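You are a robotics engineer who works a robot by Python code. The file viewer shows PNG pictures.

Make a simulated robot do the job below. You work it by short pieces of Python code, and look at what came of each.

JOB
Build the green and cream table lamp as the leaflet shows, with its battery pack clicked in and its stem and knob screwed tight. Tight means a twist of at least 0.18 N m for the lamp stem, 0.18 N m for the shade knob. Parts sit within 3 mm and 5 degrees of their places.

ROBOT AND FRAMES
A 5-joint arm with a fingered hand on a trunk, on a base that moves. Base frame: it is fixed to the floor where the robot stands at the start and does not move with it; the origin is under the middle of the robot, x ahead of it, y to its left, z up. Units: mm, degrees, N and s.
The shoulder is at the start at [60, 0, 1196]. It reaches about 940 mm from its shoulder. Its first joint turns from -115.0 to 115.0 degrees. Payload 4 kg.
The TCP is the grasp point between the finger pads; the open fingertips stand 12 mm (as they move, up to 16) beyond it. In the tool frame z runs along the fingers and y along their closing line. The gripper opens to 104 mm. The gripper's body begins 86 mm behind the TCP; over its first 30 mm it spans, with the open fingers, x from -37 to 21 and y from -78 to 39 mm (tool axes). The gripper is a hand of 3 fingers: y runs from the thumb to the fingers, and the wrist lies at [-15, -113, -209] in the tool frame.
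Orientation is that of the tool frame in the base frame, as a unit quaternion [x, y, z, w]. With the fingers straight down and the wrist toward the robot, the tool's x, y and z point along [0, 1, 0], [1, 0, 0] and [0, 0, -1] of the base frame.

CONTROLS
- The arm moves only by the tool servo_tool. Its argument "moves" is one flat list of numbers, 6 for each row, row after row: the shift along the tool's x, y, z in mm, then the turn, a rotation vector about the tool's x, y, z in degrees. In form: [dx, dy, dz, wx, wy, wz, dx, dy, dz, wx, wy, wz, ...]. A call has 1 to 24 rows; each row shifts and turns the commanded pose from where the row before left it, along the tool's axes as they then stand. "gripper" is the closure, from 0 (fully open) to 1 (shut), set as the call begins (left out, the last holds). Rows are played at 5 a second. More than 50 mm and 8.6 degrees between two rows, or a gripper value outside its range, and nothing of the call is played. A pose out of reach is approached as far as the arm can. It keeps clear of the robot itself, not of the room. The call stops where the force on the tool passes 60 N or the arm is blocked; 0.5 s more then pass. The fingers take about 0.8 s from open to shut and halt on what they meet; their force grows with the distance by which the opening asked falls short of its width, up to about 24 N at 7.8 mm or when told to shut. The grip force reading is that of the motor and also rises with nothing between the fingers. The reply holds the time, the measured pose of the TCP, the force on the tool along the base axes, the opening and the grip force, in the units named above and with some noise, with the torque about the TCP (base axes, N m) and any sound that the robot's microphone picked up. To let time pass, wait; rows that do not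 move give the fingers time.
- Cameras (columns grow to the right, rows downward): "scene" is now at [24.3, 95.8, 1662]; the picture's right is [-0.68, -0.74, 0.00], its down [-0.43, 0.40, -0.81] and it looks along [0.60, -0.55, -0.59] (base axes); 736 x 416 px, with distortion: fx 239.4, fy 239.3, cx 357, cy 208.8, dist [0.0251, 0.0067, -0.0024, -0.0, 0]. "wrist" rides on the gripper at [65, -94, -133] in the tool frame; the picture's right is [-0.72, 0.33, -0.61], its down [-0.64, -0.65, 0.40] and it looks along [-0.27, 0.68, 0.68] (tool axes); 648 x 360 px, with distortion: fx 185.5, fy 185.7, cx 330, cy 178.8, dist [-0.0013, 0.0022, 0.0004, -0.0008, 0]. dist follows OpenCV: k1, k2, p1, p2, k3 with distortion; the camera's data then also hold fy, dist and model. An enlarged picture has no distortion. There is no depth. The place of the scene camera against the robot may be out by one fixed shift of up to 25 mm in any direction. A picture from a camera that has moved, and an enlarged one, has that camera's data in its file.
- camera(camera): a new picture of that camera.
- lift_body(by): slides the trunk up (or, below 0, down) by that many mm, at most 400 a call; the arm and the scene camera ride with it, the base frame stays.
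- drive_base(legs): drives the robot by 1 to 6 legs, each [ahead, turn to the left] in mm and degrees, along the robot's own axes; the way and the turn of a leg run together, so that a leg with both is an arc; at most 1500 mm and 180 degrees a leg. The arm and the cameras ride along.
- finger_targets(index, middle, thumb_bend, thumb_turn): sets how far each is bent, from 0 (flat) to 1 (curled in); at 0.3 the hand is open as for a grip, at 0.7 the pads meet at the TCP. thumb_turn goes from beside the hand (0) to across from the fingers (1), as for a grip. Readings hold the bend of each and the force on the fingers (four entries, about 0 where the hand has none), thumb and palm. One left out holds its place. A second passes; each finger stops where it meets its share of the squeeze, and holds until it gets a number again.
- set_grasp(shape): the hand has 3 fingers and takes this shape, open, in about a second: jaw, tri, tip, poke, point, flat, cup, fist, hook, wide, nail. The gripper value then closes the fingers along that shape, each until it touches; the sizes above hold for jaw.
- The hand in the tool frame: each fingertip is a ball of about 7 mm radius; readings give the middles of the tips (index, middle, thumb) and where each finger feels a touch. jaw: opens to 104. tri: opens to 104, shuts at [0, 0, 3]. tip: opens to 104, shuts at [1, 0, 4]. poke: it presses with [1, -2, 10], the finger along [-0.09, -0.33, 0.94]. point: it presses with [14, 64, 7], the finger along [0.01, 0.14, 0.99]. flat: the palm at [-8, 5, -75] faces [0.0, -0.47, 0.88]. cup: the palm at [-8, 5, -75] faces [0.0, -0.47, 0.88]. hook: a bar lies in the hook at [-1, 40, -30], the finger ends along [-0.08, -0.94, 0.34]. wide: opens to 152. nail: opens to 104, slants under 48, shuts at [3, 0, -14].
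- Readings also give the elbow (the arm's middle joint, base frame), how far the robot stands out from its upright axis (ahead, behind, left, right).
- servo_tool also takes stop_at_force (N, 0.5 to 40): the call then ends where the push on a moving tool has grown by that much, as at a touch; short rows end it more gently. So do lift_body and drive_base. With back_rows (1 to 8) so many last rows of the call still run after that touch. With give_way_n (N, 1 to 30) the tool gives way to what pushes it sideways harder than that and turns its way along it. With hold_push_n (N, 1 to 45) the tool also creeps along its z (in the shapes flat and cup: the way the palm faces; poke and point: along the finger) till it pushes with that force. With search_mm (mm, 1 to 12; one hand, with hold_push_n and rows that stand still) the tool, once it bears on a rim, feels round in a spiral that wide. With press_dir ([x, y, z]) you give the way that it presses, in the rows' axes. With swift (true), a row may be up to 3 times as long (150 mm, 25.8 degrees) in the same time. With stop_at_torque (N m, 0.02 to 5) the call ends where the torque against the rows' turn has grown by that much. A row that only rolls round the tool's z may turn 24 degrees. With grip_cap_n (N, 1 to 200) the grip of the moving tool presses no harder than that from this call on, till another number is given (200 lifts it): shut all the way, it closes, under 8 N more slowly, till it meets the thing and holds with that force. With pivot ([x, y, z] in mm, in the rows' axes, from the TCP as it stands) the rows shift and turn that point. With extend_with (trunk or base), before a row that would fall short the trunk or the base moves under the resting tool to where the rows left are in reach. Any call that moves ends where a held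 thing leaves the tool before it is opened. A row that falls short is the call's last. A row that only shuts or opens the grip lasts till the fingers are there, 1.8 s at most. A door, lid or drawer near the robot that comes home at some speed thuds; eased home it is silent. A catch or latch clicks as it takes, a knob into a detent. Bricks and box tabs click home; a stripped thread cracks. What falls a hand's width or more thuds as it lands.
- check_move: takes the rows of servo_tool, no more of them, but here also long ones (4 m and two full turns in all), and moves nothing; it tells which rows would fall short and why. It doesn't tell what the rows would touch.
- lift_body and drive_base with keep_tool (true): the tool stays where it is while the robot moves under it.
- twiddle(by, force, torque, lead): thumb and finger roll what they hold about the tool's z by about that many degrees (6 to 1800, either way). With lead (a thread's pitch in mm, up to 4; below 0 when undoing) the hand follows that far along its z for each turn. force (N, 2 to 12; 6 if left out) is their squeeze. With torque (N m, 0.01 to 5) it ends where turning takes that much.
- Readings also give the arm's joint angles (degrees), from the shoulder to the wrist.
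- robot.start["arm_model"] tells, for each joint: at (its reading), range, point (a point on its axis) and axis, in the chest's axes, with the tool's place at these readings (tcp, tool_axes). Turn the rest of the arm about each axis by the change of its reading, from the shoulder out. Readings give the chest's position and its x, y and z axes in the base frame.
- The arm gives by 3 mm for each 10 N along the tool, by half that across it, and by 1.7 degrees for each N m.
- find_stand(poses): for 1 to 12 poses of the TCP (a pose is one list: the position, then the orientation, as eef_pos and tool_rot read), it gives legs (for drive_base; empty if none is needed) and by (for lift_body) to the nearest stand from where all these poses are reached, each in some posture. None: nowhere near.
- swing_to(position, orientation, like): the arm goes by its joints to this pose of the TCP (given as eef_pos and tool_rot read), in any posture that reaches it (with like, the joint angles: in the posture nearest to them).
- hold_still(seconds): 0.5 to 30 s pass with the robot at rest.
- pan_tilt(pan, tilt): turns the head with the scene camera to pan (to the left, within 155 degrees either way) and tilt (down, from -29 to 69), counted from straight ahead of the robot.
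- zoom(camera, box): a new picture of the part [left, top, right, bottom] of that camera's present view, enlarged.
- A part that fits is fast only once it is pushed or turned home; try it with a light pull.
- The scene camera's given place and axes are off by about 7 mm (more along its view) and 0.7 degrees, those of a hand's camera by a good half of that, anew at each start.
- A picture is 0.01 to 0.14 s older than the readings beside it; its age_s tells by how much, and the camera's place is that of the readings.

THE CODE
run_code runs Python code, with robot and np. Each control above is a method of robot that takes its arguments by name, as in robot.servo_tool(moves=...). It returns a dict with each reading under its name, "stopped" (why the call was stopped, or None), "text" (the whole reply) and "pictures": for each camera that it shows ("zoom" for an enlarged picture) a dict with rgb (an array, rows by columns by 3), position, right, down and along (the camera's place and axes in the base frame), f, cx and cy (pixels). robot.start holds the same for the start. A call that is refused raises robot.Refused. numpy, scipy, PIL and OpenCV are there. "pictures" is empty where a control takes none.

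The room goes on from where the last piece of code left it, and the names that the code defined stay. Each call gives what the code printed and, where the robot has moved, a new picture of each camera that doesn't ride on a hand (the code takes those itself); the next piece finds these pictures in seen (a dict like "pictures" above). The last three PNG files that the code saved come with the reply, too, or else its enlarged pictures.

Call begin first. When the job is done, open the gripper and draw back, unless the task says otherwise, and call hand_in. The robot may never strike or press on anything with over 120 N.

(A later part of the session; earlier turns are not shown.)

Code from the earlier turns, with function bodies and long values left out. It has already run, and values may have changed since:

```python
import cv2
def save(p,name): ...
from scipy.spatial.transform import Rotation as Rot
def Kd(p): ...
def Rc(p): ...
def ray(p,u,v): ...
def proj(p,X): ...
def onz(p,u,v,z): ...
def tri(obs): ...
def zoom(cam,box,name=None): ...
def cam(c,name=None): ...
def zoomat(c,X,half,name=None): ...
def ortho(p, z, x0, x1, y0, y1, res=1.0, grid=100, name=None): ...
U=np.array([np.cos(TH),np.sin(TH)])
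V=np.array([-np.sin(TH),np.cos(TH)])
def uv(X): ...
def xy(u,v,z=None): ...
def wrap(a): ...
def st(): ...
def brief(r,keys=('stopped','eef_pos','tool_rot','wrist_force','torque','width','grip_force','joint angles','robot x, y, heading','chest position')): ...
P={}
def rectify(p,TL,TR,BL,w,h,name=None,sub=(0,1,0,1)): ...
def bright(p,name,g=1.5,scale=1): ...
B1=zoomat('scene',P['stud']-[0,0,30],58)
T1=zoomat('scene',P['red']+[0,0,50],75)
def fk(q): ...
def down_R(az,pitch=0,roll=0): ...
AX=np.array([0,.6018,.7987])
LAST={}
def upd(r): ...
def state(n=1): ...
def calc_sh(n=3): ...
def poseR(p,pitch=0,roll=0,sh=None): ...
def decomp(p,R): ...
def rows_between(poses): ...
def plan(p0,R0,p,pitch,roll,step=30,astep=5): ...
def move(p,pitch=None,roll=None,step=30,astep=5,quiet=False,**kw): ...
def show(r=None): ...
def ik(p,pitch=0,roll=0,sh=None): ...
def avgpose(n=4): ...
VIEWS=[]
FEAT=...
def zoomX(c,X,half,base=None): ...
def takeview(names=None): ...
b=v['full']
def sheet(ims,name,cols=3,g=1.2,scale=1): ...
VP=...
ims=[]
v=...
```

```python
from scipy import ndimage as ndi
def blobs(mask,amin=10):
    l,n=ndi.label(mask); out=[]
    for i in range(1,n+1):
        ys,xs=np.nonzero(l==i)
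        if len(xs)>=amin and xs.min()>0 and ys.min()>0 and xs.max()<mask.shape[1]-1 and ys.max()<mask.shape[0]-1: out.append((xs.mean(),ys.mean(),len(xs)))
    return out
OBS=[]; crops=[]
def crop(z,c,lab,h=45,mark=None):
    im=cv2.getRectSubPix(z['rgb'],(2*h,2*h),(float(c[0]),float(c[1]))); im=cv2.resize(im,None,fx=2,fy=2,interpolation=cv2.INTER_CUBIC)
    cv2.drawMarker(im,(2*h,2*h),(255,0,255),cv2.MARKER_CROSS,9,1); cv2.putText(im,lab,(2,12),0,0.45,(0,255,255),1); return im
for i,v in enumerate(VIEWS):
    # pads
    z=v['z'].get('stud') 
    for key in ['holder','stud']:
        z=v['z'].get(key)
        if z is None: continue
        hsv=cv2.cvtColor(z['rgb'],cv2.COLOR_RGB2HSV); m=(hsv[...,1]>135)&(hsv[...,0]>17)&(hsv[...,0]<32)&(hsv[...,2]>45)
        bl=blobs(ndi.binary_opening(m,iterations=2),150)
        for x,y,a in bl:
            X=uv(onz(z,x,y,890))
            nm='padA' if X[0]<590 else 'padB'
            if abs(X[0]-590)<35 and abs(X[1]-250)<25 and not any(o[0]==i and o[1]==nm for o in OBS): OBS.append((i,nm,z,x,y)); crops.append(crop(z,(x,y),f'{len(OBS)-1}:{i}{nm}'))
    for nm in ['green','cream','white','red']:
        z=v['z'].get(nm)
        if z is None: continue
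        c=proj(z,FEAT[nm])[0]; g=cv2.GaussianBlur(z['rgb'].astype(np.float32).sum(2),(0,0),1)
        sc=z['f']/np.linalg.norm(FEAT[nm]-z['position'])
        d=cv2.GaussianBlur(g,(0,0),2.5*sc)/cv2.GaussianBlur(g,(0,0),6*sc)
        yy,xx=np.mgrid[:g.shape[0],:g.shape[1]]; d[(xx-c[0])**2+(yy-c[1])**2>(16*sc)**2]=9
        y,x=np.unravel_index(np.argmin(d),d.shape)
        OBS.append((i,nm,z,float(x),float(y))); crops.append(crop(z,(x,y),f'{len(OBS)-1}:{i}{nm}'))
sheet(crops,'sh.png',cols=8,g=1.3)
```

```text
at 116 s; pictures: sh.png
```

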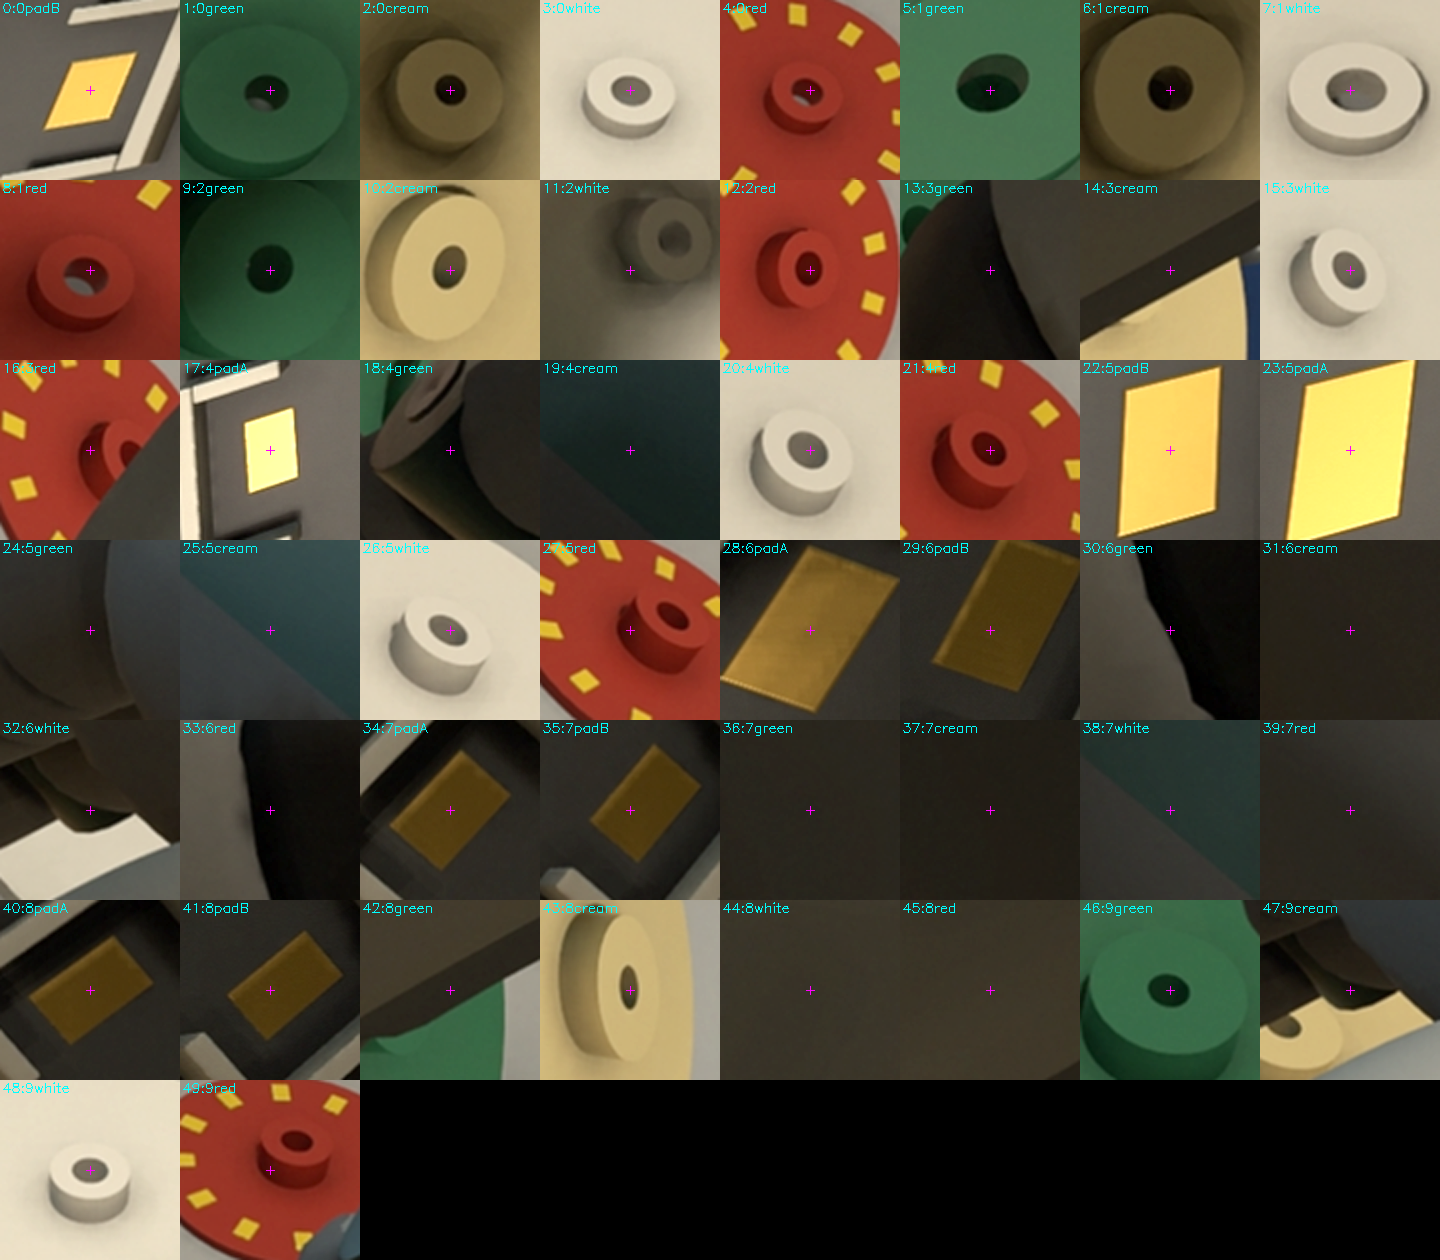

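```python
from scipy.optimize import least_squares
corr={0:(0,0),1:(-3,3),2:(0,0),3:(0,1),4:(-9,2),5:(3,-7),6:(0,-2),7:(6,0),8:(-4,6),9:(0,-1),10:(-1,-3),11:(45,-30),12:(-1,-1),15:(-1,0),17:(1,0),20:(-2,0),21:(-1,-1),22:(0,0),23:(0,0),26:(-2,1),27:(43,-15),28:(0,0),34:(0,0),35:(15,-7),40:(1,0),41:(15,-5),43:(-1,-3),46:(-1,1),48:(-1,0),49:(27,-29)}
GO=[(OBS[k][0],OBS[k][1],OBS[k][2],OBS[k][3]+c[0]/2,OBS[k][4]+c[1]/2) for k,c in corr.items()]
GO.append((6,'padB',VIEWS[6]['z']['holder'],374.5,136.7))
CP0=np.mean([v['R'].T@(v['full']['position']-v['p']) for v in VIEWS],0)
CR0=Rot.from_matrix([v['R'].T@Rc(v['full']) for v in VIEWS]).mean().as_matrix()
print(CP0)
names=sorted(set(o[1] for o in GO))
X0={n:tri([(o[2],o[3],o[4]) for o in GO if o[1]==n])[0] for n in names}
nv=len(VIEWS)
def res(x,full=False):
    cp=CP0+x[:3]; cr=CR0@Rot.from_rotvec(np.radians(x[3:6])).as_matrix(); Xs=x[6:6+3*len(names)].reshape(-1,3); dv=x[6+3*len(names):].reshape(-1,6); out=[]
    for i,n,z,a,b in GO:
        v=VIEWS[i]; R=Rot.from_rotvec(np.radians(dv[i,3:])).as_matrix()@v['R']; c=(R@cr).T@(Xs[names.index(n)]-(v['p']+dv[i,:3]+R@cp))
        out+=[(z['f']*c[0]/c[2]+z['cx']-a)/1.0,(z['f']*c[1]/c[2]+z['cy']-b)/1.0]
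    if full: return np.array(out).reshape(-1,2)
    return np.r_[out,x[:3]/4,x[3:6]/0.5,(dv[:,:3]/0.4).ravel(),(dv[:,3:]/0.08).ravel()]
x0=np.r_[np.zeros(6),np.concatenate([X0[n] for n in names]),np.zeros(6*nv)]
sol=least_squares(res,x0,loss='soft_l1',f_scale=2)
x=sol.x; cov=np.linalg.inv(sol.jac.T@sol.jac); sd=np.sqrt(np.diag(cov))
np.set_printoptions(precision=2)
print(x[:6],sd[:6]); print(res(x,True).round(1).tolist())
for k,n in enumerate(names): print(n,uv(x[6+3*k:9+3*k]),sd[6+3*k:9+3*k],uv(X0[n]))
print(x[6+3*len(names):].reshape(-1,6))
np.set_printoptions(precision=1)
```

```text
[  65.3  -94.7 -132.4]
[-0.6   1.98 -1.17  0.13 -0.01 -0.12] [1.12 1.2  1.24 0.14 0.11 0.08]
[[0.1, 0.2], [-0.7, 0.4], [-0.7, -0.1], [-0.3, 0.0], [2.0, 0.2], [0.2, -0.2], [0.4, 0.2], [-0.1, -0.3], [-0.7, -0.0], [0.3, 0.0], [0.2, 0.0], [-0.1, 0.1], [-0.9, -0.3], [1.1, -0.3], [-0.6, 0.3], [-0.1, 0.1], [0.6, -0.6], [-0.3, -0.3], [0.4, -0.1], [-0.5, 0.3], [-0.4, 0.1], [0.2, 0.1], [-0.2, 0.0], [0.0, 0.5], [-0.1, -0.4], [0.1, -0.1], [-0.1, -0.0], [0.2, 0.1], [0.6, 0.4], [-0.0, 0.0], [-0.1, 0.1]]
cream [1002.64  448.48  933.11] [1.3  0.8  1.99] [1001.85  445.71  931.42]
green [857.56 443.97 939.5 ] [1.05 0.72 1.75] [856.69 442.44 937.14]
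padA [563.27 255.6  895.69] [0.74 0.96 1.94] [562.17 252.94 899.05]
padB [595.48 255.43 896.02] [0.75 0.89 2.  ] [594.17 252.88 898.68]
red [948.65 581.41 899.01] [1.45 0.84 2.01] [948.51 580.65 895.12]
white [837.53 579.25 897.86] [1.25 0.83 1.82] [837.1  579.31 893.72]
[[-0.22 -0.13 -0.09 -0.05  0.06  0.  ]
 [ 0.04  0.17  0.05  0.05  0.    0.02]
 [-0.06  0.02 -0.09 -0.01  0.04  0.02]
 [ 0.3  -0.03  0.26  0.01 -0.09 -0.02]
 [-0.2   0.11  0.33  0.02 -0.01 -0.01]
 [ 0.34  0.34 -0.31  0.01  0.01  0.03]
 [ 0.   -0.19 -0.03 -0.01 -0.    0.01]
 [-0.08 -0.34 -0.03 -0.03  0.01  0.  ]
 [-0.07  0.32  0.01  0.05  0.02 -0.  ]
 [-0.01 -0.27 -0.09 -0.05  0.02 -0.05]]
at 116 s; pictures: none, as the robot has not moved
```

```python
CP=CP0+x[:3]; CR=CR0@Rot.from_rotvec(np.radians(x[3:6])).as_matrix()
dv=x[6+3*len(names):].reshape(-1,6)
for k,n in enumerate(names): P[n]=x[6+3*k:9+3*k].copy()
def fixw(z,p,R):
    M=R@CR; z['position']=p+R@CP; z['right'],z['down'],z['along']=M[:,0],M[:,1],M[:,2]; return z
for i,v in enumerate(VIEWS):
    R=Rot.from_rotvec(np.radians(dv[i,3:])).as_matrix()@v['R']; p=v['p']+dv[i,:3]
    for z in [v['full'],*v['z'].values()]: fixw(z,p,R)
def warp(p,Xg):
    sh_=Xg.shape[:2]; c=(Xg.reshape(-1,3)-p['position'])@Rc(p); K,d=Kd(p)
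    x_=c[:,0]/c[:,2];y_=c[:,1]/c[:,2];r2=x_*x_+y_*y_; k=1+d[0]*r2+d[1]*r2**2+d[4]*r2**3
    xd=x_*k+2*d[2]*x_*y_+d[3]*(r2+2*x_*x_); yd=y_*k+d[2]*(r2+2*y_*y_)+2*d[3]*x_*y_
    u=(K[0,0]*xd+K[0,2]); v=(K[1,1]*yd+K[1,2]); u[c[:,2]<1]=-10
    return cv2.remap(p['rgb'],u.reshape(sh_).astype(np.float32),v.reshape(sh_).astype(np.float32),cv2.INTER_CUBIC)
def top(p,uc,vc,z,half=40,s=6,grid=10,circles=()):
    # right=+u, up=+v
    n=int(2*half*s); a=(np.arange(n)-n/2)/s; UU,VV=np.meshgrid(uc+a,vc-a)
    Xg=np.dstack([UU*U[0]+VV*V[0],UU*U[1]+VV*V[1],np.full_like(UU,z)]); im=warp(p,Xg); ov=im.copy()
    if grid:
        for g in np.arange(np.ceil((uc-half)/grid)*grid,uc+half,grid):
            j=int(round((g-uc)*s+n/2)); cv2.line(ov,(j,0),(j,n),(0,255,255),1); cv2.putText(im,str(int(g)),(j-12,10),0,0.35,(255,255,0),1);cv2.putText(ov,str(int(g)),(j-12,10),0,0.35,(255,255,0),1)
        for g in np.arange(np.ceil((vc-half)/grid)*grid,vc+half,grid):
            j=int(round(-(g-vc)*s+n/2)); cv2.line(ov,(0,j),(n,j),(0,255,255),1); cv2.putText(im,str(int(g)),(0,j+4),0,0.35,(255,255,0),1);cv2.putText(ov,str(int(g)),(0,j+4),0,0.35,(255,255,0),1)
    im=cv2.addWeighted(im,0.8,ov,0.2,0)
    for (cu,cv_,rr) in circles: cv2.circle(im,(int(round(((cu-uc)*s+n/2)*16)),int(round((-(cv_-vc)*s+n/2)*16))),int(rr*s*16),(255,0,255),1,cv2.LINE_AA,4)
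    return im
sheet([top(VIEWS[i]['z']['holder'],580,262,904) for i in (5,6,7,8)]+[top(VIEWS[i]['z']['batt'],1100,445,906) for i in (0,1)],'sh.png',cols=3,g=1.4)
sheet([VIEWS[i]['z']['collar'] for i in (0,1,4,5,9)]+[VIEWS[i]['z']['knob'] for i in (1,2,4)],'sh2.png',cols=2)
sheet([VIEWS[i]['z']['stud'] for i in (3,4,5,6,7,8)],'sh3.png',cols=2,g=1.6)
```

```text
at 116 s; pictures: sh.png, sh2.png, sh3.png
```

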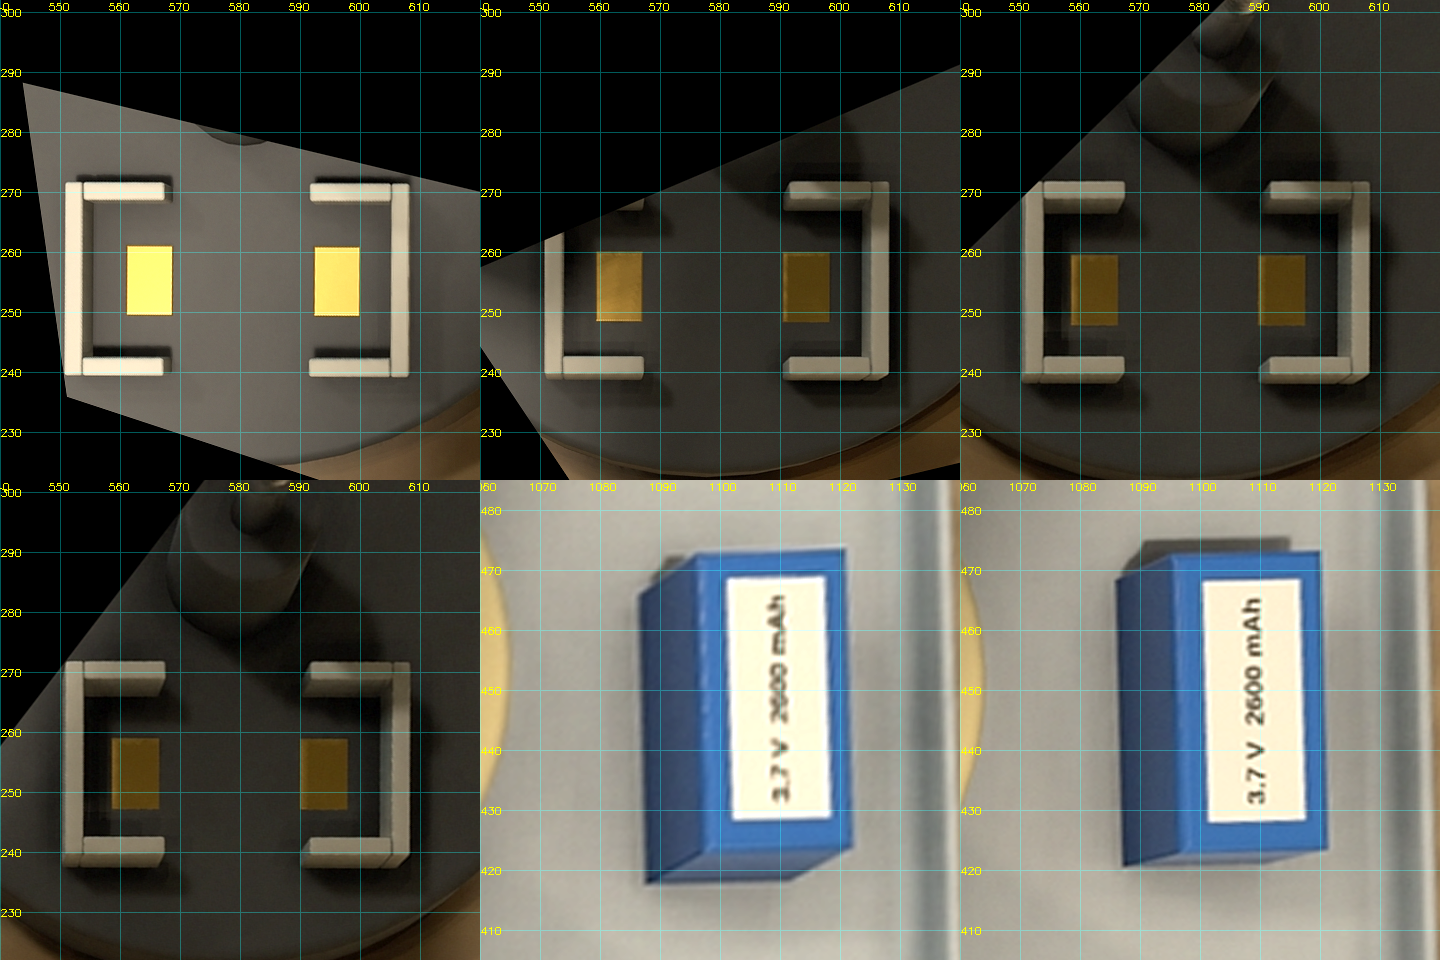

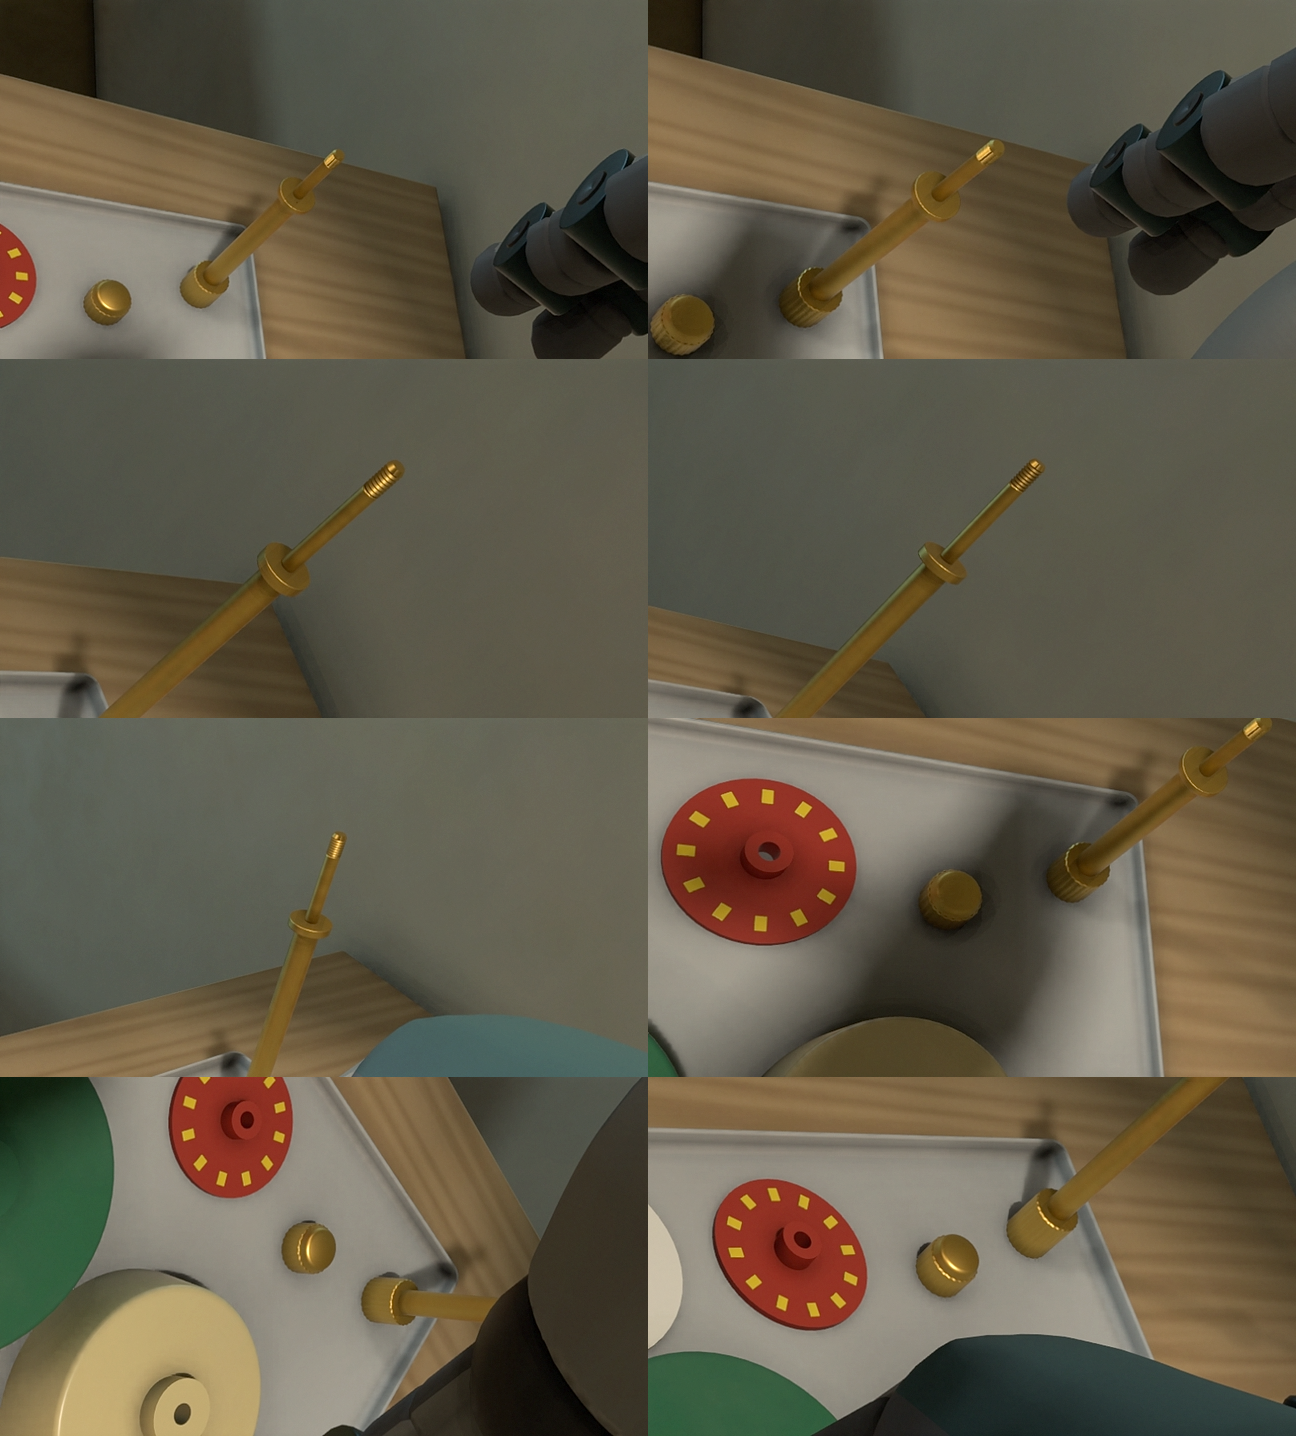

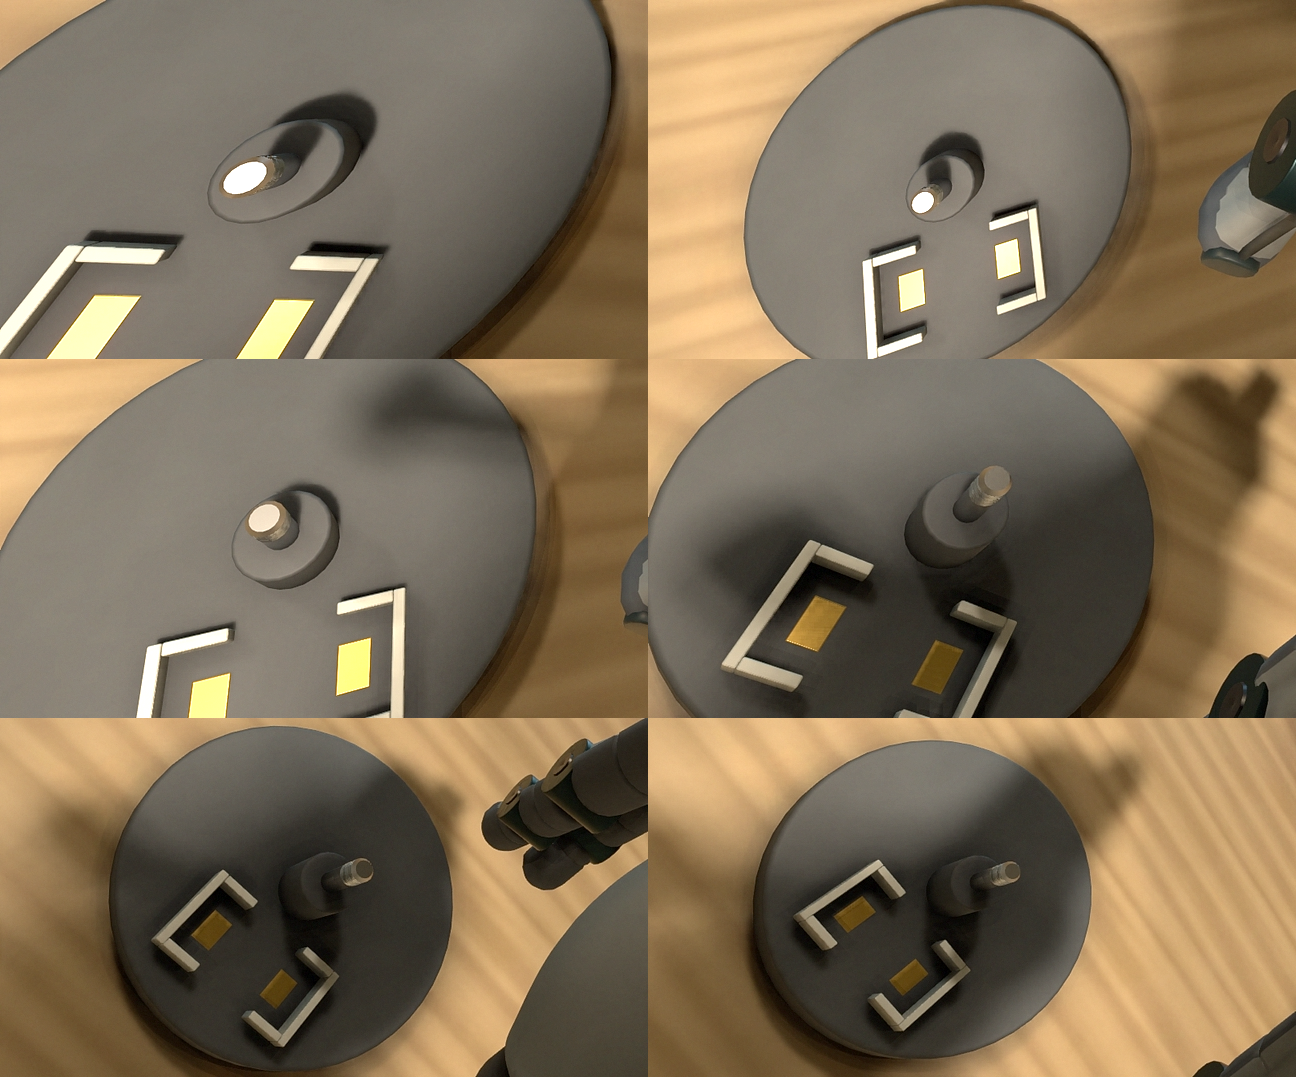

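```python
zz=lambda i,n: VIEWS[i]['z'][n]
T={}
T['stud']=[(zz(3,'stud'),244,177),(zz(4,'stud'),923-648,202),(zz(5,'stud'),264,517-359),(zz(6,'stud'),995-648,478-359),(zz(7,'stud'),361,871-718),(zz(8,'stud'),1011-648,872-718)]
T['boss']=[(zz(3,'stud'),272,171),(zz(5,'stud'),280,537-359),(zz(6,'stud'),968-648,511-359),(zz(7,'stud'),330,882-718),(zz(8,'stud'),976-648,882-718)]
T['stemtop']=[(zz(0,'collar'),339,156),(zz(1,'collar'),997-648,147),(zz(4,'collar'),398,465-359),(zz(5,'collar'),1039-648,463-359),(zz(9,'collar'),340,835-718)]
T['collar']=[(zz(0,'collar'),299,194),(zz(1,'collar'),940-648,194),(zz(4,'collar'),287,567-359),(zz(5,'collar'),945-648,560-359),(zz(9,'collar'),312,921-718)]
T['nuttop']=[(zz(0,'collar'),211,278),(zz(1,'collar'),819-648,291),(zz(2,'knob'),404,1302-1077),(zz(4,'knob'),1057-648,1210-1077)]
T['knob']=[(zz(0,'collar'),112,296),(zz(1,'knob'),958-648,892-718),(zz(2,'knob'),321,1247-1077),(zz(4,'knob'),957-648,1252-1077)]
F=lambda i: VIEWS[i]['full']
T['lTL']=[(F(0),356/1.5,364/1.5),(F(2),885-648,305)]
T['lTR']=[(F(1),416,283),(F(9),520,838-720)]
T['lback']=[(F(0),311/1.5,364/1.5),(F(1),168,298),(F(2),840-648,247),(F(3),306,650-360)]
T['notch']=[(F(3),121,534-360),(F(4),812-648,551-360),(F(5),151,173),(F(6),880-648,121),(F(7),307,465-360),(F(8),921-648,502-360)]
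T['lBL']=[(F(0),300/1.5,491/1.5),(F(4),1029-648,661-360),(F(5),405,330),(F(9),416,1033-720)]
for n,o in T.items():
    X,e=tri(o); P[n]=X; print(n,uv(X),e)
def side(p,c,half=30,h=None,s=6,grid=10):
    # vertical plane through c facing the camera; shows lateral offset and z
    h=h or half; d=c-p['position']; d[2]=0; d/=np.linalg.norm(d); rt=np.array([d[1],-d[0],0])
    n=int(2*half*s); m=int(2*h*s); a=(np.arange(n)-n/2)/s; b=-(np.arange(m)-m/2)/s; AA,BB=np.meshgrid(a,b)
    Xg=c+AA[...,None]*rt+BB[...,None]*np.array([0,0,1.]); im=warp(p,Xg); ov=im.copy()
    for g in np.arange(-(half//grid)*grid,half,grid):
        j=int(round(g*s+n/2)); cv2.line(ov,(j,0),(j,m),(0,255,255),1)
    for g in np.arange(np.ceil((c[2]-h)/grid)*grid,c[2]+h,grid):
        j=int(round(-(g-c[2])*s+m/2)); cv2.line(ov,(0,j),(n,j),(0,255,255),1)
        for q in (im,ov): cv2.putText(q,str(int(g)),(0,j+4),0,0.35,(255,255,0),1)
    return cv2.addWeighted(im,0.8,ov,0.2,0)
c=P['collar'].copy(); c[2]=985
sheet([side(zz(5,'collar'),c,25,110,4),side(zz(4,'knob'),c,25,110,4),side(T1,c,25,110,4),side(zz(4,'knob'),P['knob'],25,40,4),side(zz(9,'green'),P['green'],80,70,4),side(zz(8,'cream'),P['cream'],70,70,4)][:4],'sh.png',cols=4)
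sheet([top(zz(1,'green'),*uv(P['green'])[:2],939.5,25,8),top(zz(1,'cream'),*uv(P['cream'])[:2],933,25,8),top(zz(1,'white'),*uv(P['white'])[:2],898,25,8),top(zz(1,'red'),*uv(P['red'])[:2],899,25,8),top(zz(5,'stud'),*uv(P['stud'])[:2],P['boss'][2],25,8),top(zz(1,'knob'),*uv(P['knob'])[:2],P['knob'][2]-5,25,8)],'sh2.png',cols=3)
sheet([side(zz(9,'green'),P['green']-[0,0,20],45,45,5),side(zz(8,'cream'),P['cream']-[0,0,20],45,45,5),side(zz(5,'white'),P['white'],45,45,5),side(zz(5,'red'),P['red'],45,45,5),side(zz(7,'stud'),P['stud']-[0,0,25],45,45,5),side(B1,P['stud']-[0,0,25],45,45,5)],'sh3.png',cols=3)
```

```text
stud [579.2 289.5 947.5] [1.0, 0.6, 0.7, 0.7, 0.7, 0.3]
boss [579.  288.7 921.7] [0.7, 0.5, 0.6, 0.3, 0.7]
stemtop [1097.5  591.8 1073. ] [0.9, 0.3, 0.7, 0.5, 0.3]
collar [1100.2  593.4 1024.1] [0.3, 0.1, 0.9, 0.5, 0.2]
nuttop [1098.4  591.7  909.8] [0.4, 0.5, 0.9, 0.4]
knob [1032.7  571.8  902.4] [0.8, 0.7, 1.1, 0.7]
lTL [ 872.6  302.1 1113.7] [0.6, 0.6]
lTR [1265.5  297.3 1146.4] [0.6, 0.6]
lback [854.7 341.4 883.1] [2.4, 2.4, 3.8, 3.3]
notch [507.5 445.2 877.9] [1.4, 1.1, 2.5, 1.7, 2.4, 3.0]
lBL [855.3 150.9 885.8] [1.1, 1.0, 1.7, 1.8]
at 116 s; pictures: sh.png, sh2.png, sh3.png
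```

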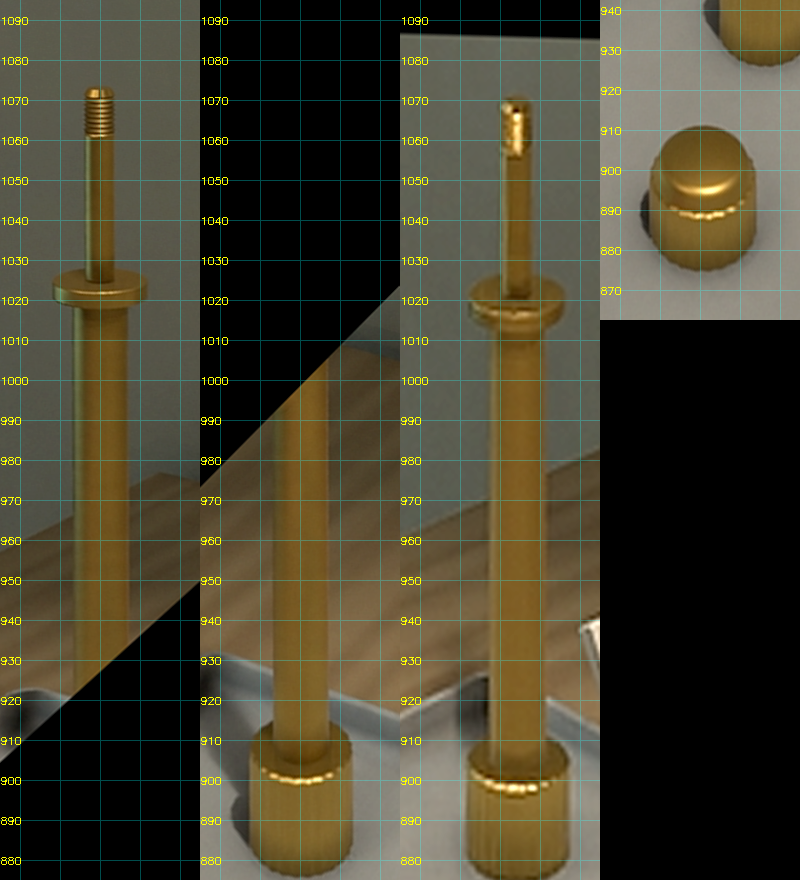

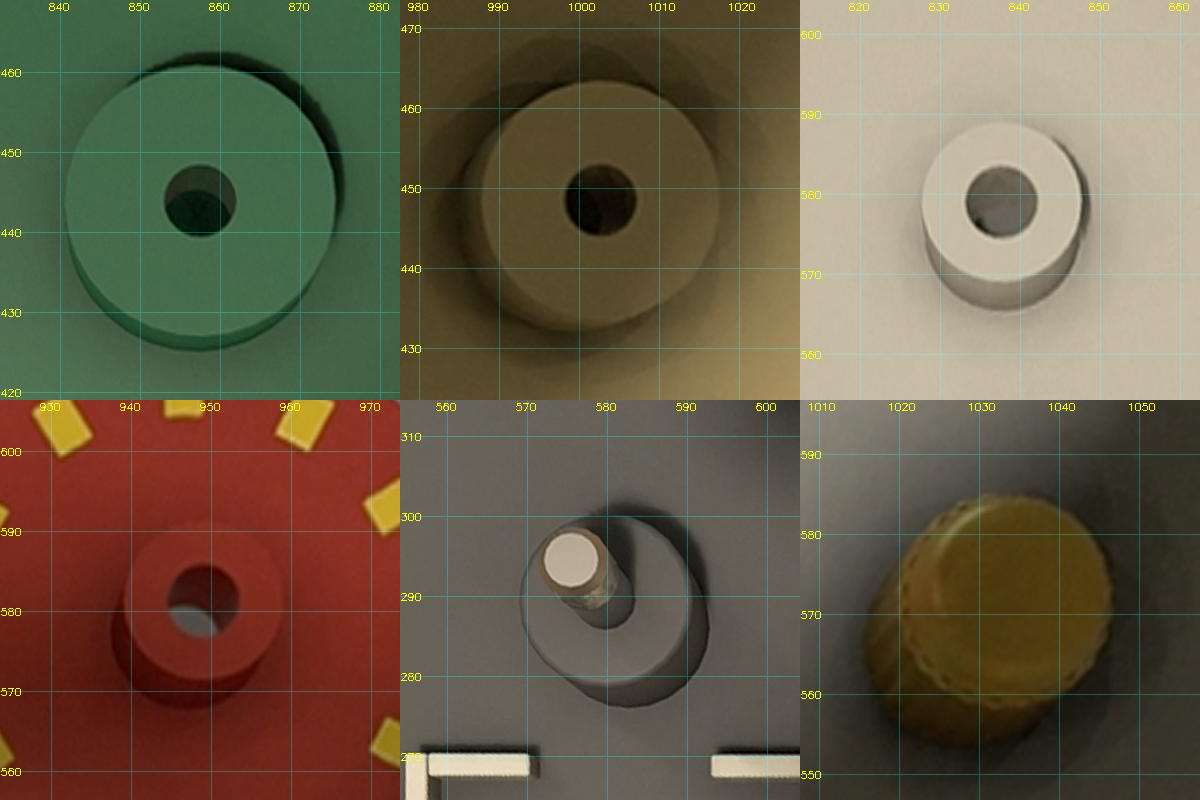

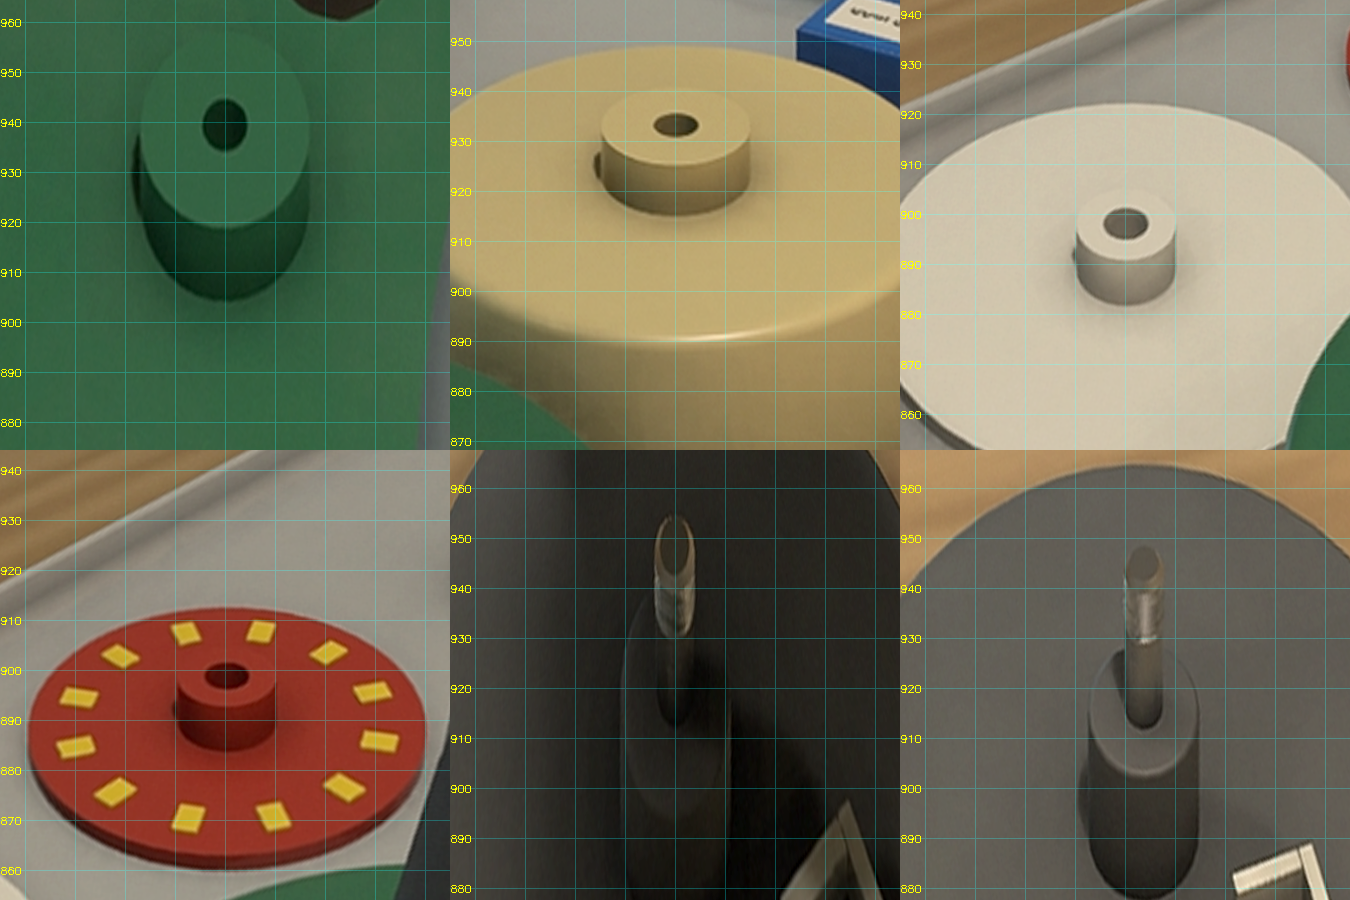

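```python
r=move(xy(690,280,1200),0,0)
print(ik(xy(660,200,1250),-75,0))
r=move(xy(660,200,1250),-75,0)
def wview(name=None,g=1.4,scale=1.5,n=3):
    p,R=state(n); b=fixw(cam('wrist'),p,R); b['pR']=(p,R)
    if name: bright(b,name,g,scale)
    return b
Wa=wview('w1.png',1.8)
r=move(xy(560,220,1250),-75,-25)
Wb=wview('w2.png',1.8)
```

```text
t=119.2 stop=None xyz=[ 721.7 -187.4 1201.4] uv=[691.6 278.6] az/pitch/roll=[36.1 -0.1 -0.2] F=[-0.2, -0.9, -0.2] T=[-0.01, 0.05, 0.03] w=103.8 g=0.1 q=[-3.2, 12.3, 0.0, 128.2, 0.0, 2.7, 0.0] {"joints allow a turn about the tool's z of": [0.0, 0.0]}
{'q': array([39.6, 83.1, 95.2]), 'e': array([ 542.3, -331.8, 1574.4]), 'w': array([ 796.4, -139.7, 1413.8]), 'R': array([[-0.6,  0.2, -0.8],
       [ 0.8,  0.2, -0.6],
       [ 0. , -1. , -0.3]]), 'D': np.float64(569.058339774214), 'ok': np.True_}
t=123.2 stop=None xyz=[ 651.4 -231.4 1249.6] uv=[661.3 201.5] az/pitch/roll=[ 37.  -74.8   0.2] F=[-0.2, 0.1, -0.3] T=[-0.01, 0.03, 0.02] w=103.8 g=0.2 q=[-4.2, 39.8, 0.0, 82.9, 0.0, 95.3, 0.3] {"joints allow a turn about the tool's z of": [0.0, 0.0]}
t=127.5 stop=None xyz=[ 578.1 -154.8 1249.9] uv=[556.8 219.4] az/pitch/roll=[ 54.7 -74.9 -25.1] F=[-0.4, -0.8, -0.6] T=[0.0, 0.0, 0.0] w=103.8 g=0.1 q=[-21.7, 41.4, 0.0, 80.3, 0.0, 96.1, -25.1] {"joints allow a turn about the tool's z of": [0.0, 0.0]}
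at 129 s; pictures: scene, w1.png, w2.png
```

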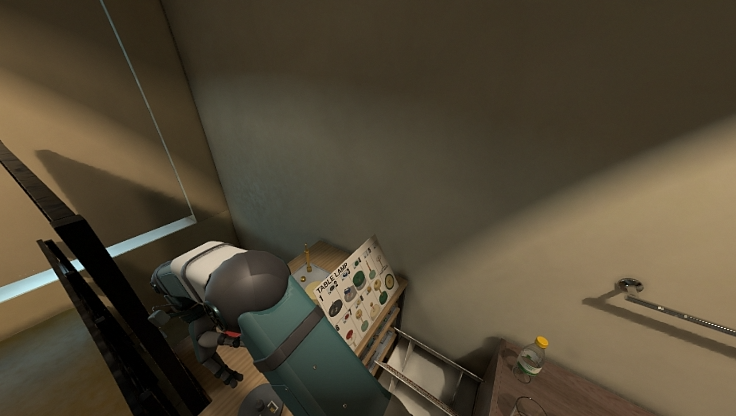

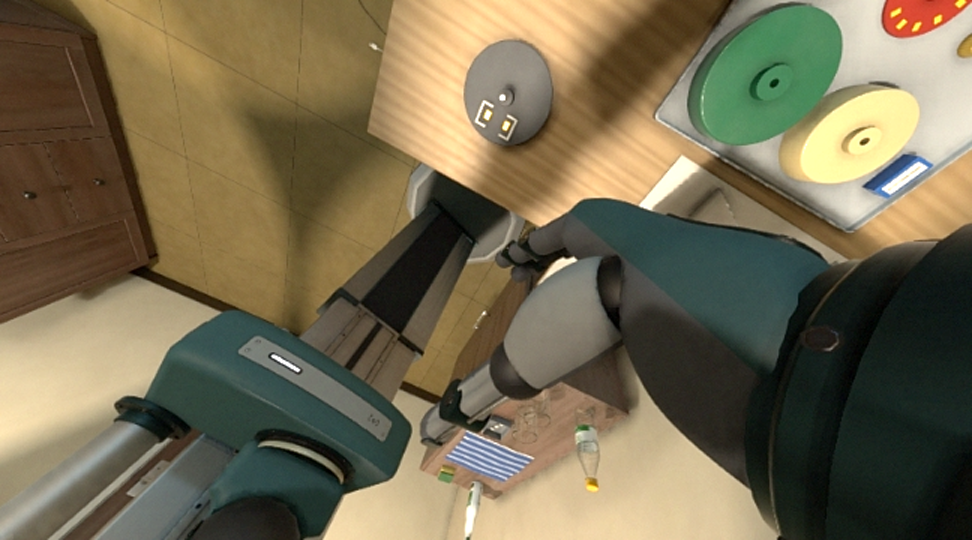

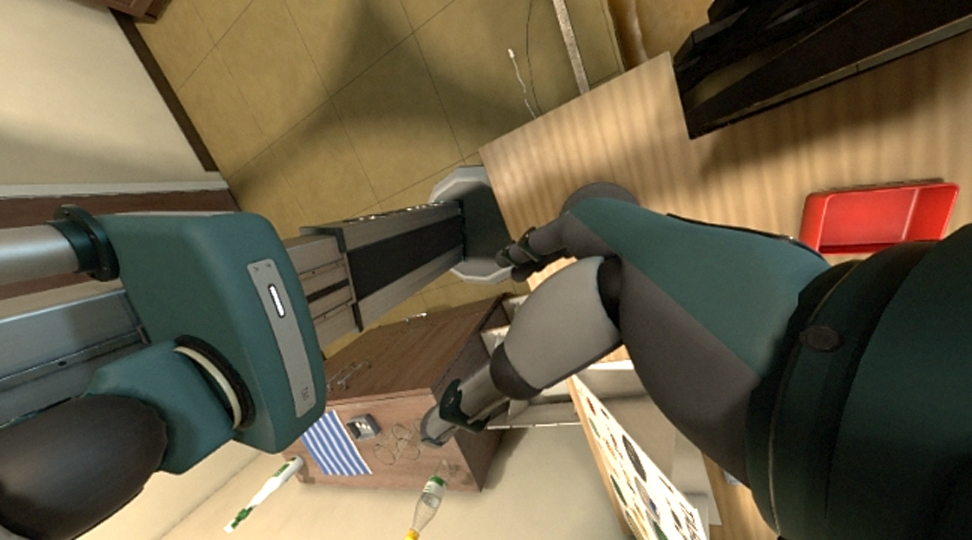

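```python
ch=np.array(LAST['chest position']); CA=np.array(LAST['chest axes'])
for n,(a,b) in {'panelL':((252,337),(252,260)),'panelR':((384,441),(300,417)),'led':((286,363),(277,301)),'colfootL':((435,201),(460,200)),'colfootR':((474,241),(465,257)),'collarL':((340,290),(343,229)),'collarR':((423,352),(362,330)),'mast':((148,412),(92,235))}.items():
    X,e=tri([(Wa,a[0]/1.5,a[1]/1.5),(Wb,b[0]/1.5,b[1]/1.5)]); print(n,CA@(X-ch),X[2],e)
def segdist_leaflet(a,b,n=25):
    # min distance from segment ab (world) to leaflet face (rectangle), in uv coordinates
    s=np.linspace(0,1,n)[:,None]; Q=np.array([uv(q) for q in a+(b-a)*s])
    TLu=np.array([855,300,1148.]); eu=np.array([1.,0,0]); ed=np.array([0,150-300,884-1148.]); Ld=np.linalg.norm(ed); ed/=Ld
    d=Q-TLu; c=TLu+np.clip(d@eu,0,430)[:,None]*eu+np.clip(d@ed,0,Ld)[:,None]*ed
    return np.linalg.norm(Q-c,axis=1).min()
def clear(p,pitch,roll,sh):
    s=ik(p,pitch,roll,sh)
    if s is None or not s['ok'] or s['D']>692: return None
    R=s['R']; h=s['w']+R@AX*150
    return min(segdist_leaflet(sh,s['e'])-58,segdist_leaflet(s['e'],s['w'])-55,segdist_leaflet(s['w'],h)-50,segdist_leaflet(h,p+R@[0,-60,0])-25)
tg={'batt':xy(1108.5,448.2,897),'knob':xy(1032.7,571.8,893),'stem':xy(1098.7,592.3,1015),'cream':xy(1002.6,448.5,930),'red':xy(948.6,581.4,895),'green':xy(857.6,444,935)}
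for v0 in (-140,-80,-30,20):
  for u0 in (450,520,580,630):
    line=f'{u0},{v0}: '
    for n,p in tg.items():
        c=xy(u0,v0); d=p[:2]-c; best=(-999,0)
        for z in (1250,1300,1350,1400,1450):
            sh=np.array([*(c+60*d/np.linalg.norm(d)),z]); cl=clear(p,0,0,sh)
            if cl is not None and cl>best[0]: best=(cl,z)
        line+=f' {n} {best[0]:.0f}@{best[1]}'
    print(line)
```

```text
panelL [ 129.6  153.  -154.7] 1182.2163850184666 [7.1, 7.1]
panelR [ 143.9  -58.7 -135.3] 1201.5788362235696 [0.0, 0.0]
led [ 152.1  104.6 -146.5] 1190.3820096240404 [1.1, 1.1]
colfootL [ -117.    124.  -1234.1] 102.75084094052995 [0.8, 0.8]
colfootR [  -46.1  -124.1 -1093.7] 243.16906229458164 [2.1, 2.1]
collarL [ -39.5  128.8 -432.2] 904.7268243574745 [2.6, 2.6]
collarR [ -51.1 -134.9 -442. ] 894.9419772032882 [2.2, 2.2]
mast [ -55.8  183.5 -105.4] 1231.4651134672476 [0.4, 0.4]
450,-140:  batt -999@0 knob -999@0 stem -999@0 cream -21@1350 red -999@0 green 13@1250
520,-140:  batt -51@1300 knob -999@0 stem -999@0 cream -18@1400 red 8@1250 green 4@1450
580,-140:  batt -41@1350 knob -19@1250 stem -999@0 cream -17@1450 red 19@1300 green -5@1450
630,-140:  batt -37@1350 knob 5@1300 stem -999@0 cream -18@1450 red 29@1350 green -12@1450
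450,-80:  batt -51@1250 knob -999@0 stem -999@0 cream -9@1400 red 39@1250 green 19@1250
520,-80:  batt -32@1350 knob 6@1250 stem -999@0 cream -8@1450 red 46@1350 green 9@1250
580,-80:  batt -26@1400 knob 32@1300 stem 98@1350 cream -10@1450 red 55@1350 green 0@1400
630,-80:  batt -22@1400 knob 45@1350 stem 121@1400 cream -11@1450 red 63@1400 green -8@1400
450,-30:  batt -29@1300 knob 15@1250 stem -999@0 cream -1@1400 red 64@1350 green 25@1250
520,-30:  batt -18@1350 knob 45@1350 stem 104@1350 cream -2@1450 red 70@1350 green 15@1250
580,-30:  batt -14@1400 knob 60@1350 stem 133@1400 cream -4@1450 red 78@1400 green 5@1250
630,-30:  batt -13@1400 knob 68@1400 stem 141@1450 cream -6@1450 red 83@1400 green -3@1300
450,20:  batt -12@1350 knob 51@1300 stem 74@1250 cream 7@1450 red 84@1350 green 32@1250
520,20:  batt -6@1400 knob 71@1350 stem 140@1400 cream 5@1450 red 90@1400 green 21@1250
580,20:  batt -4@1400 knob 81@1400 stem 150@1450 cream 2@1450 red 95@1400 green 11@1250
630,20:  batt -4@1450 knob 86@1400 stem 152@1450 cream -2@1450 red 98@1450 green 2@1250
at 129 s; pictures: none, as the robot has not moved
```

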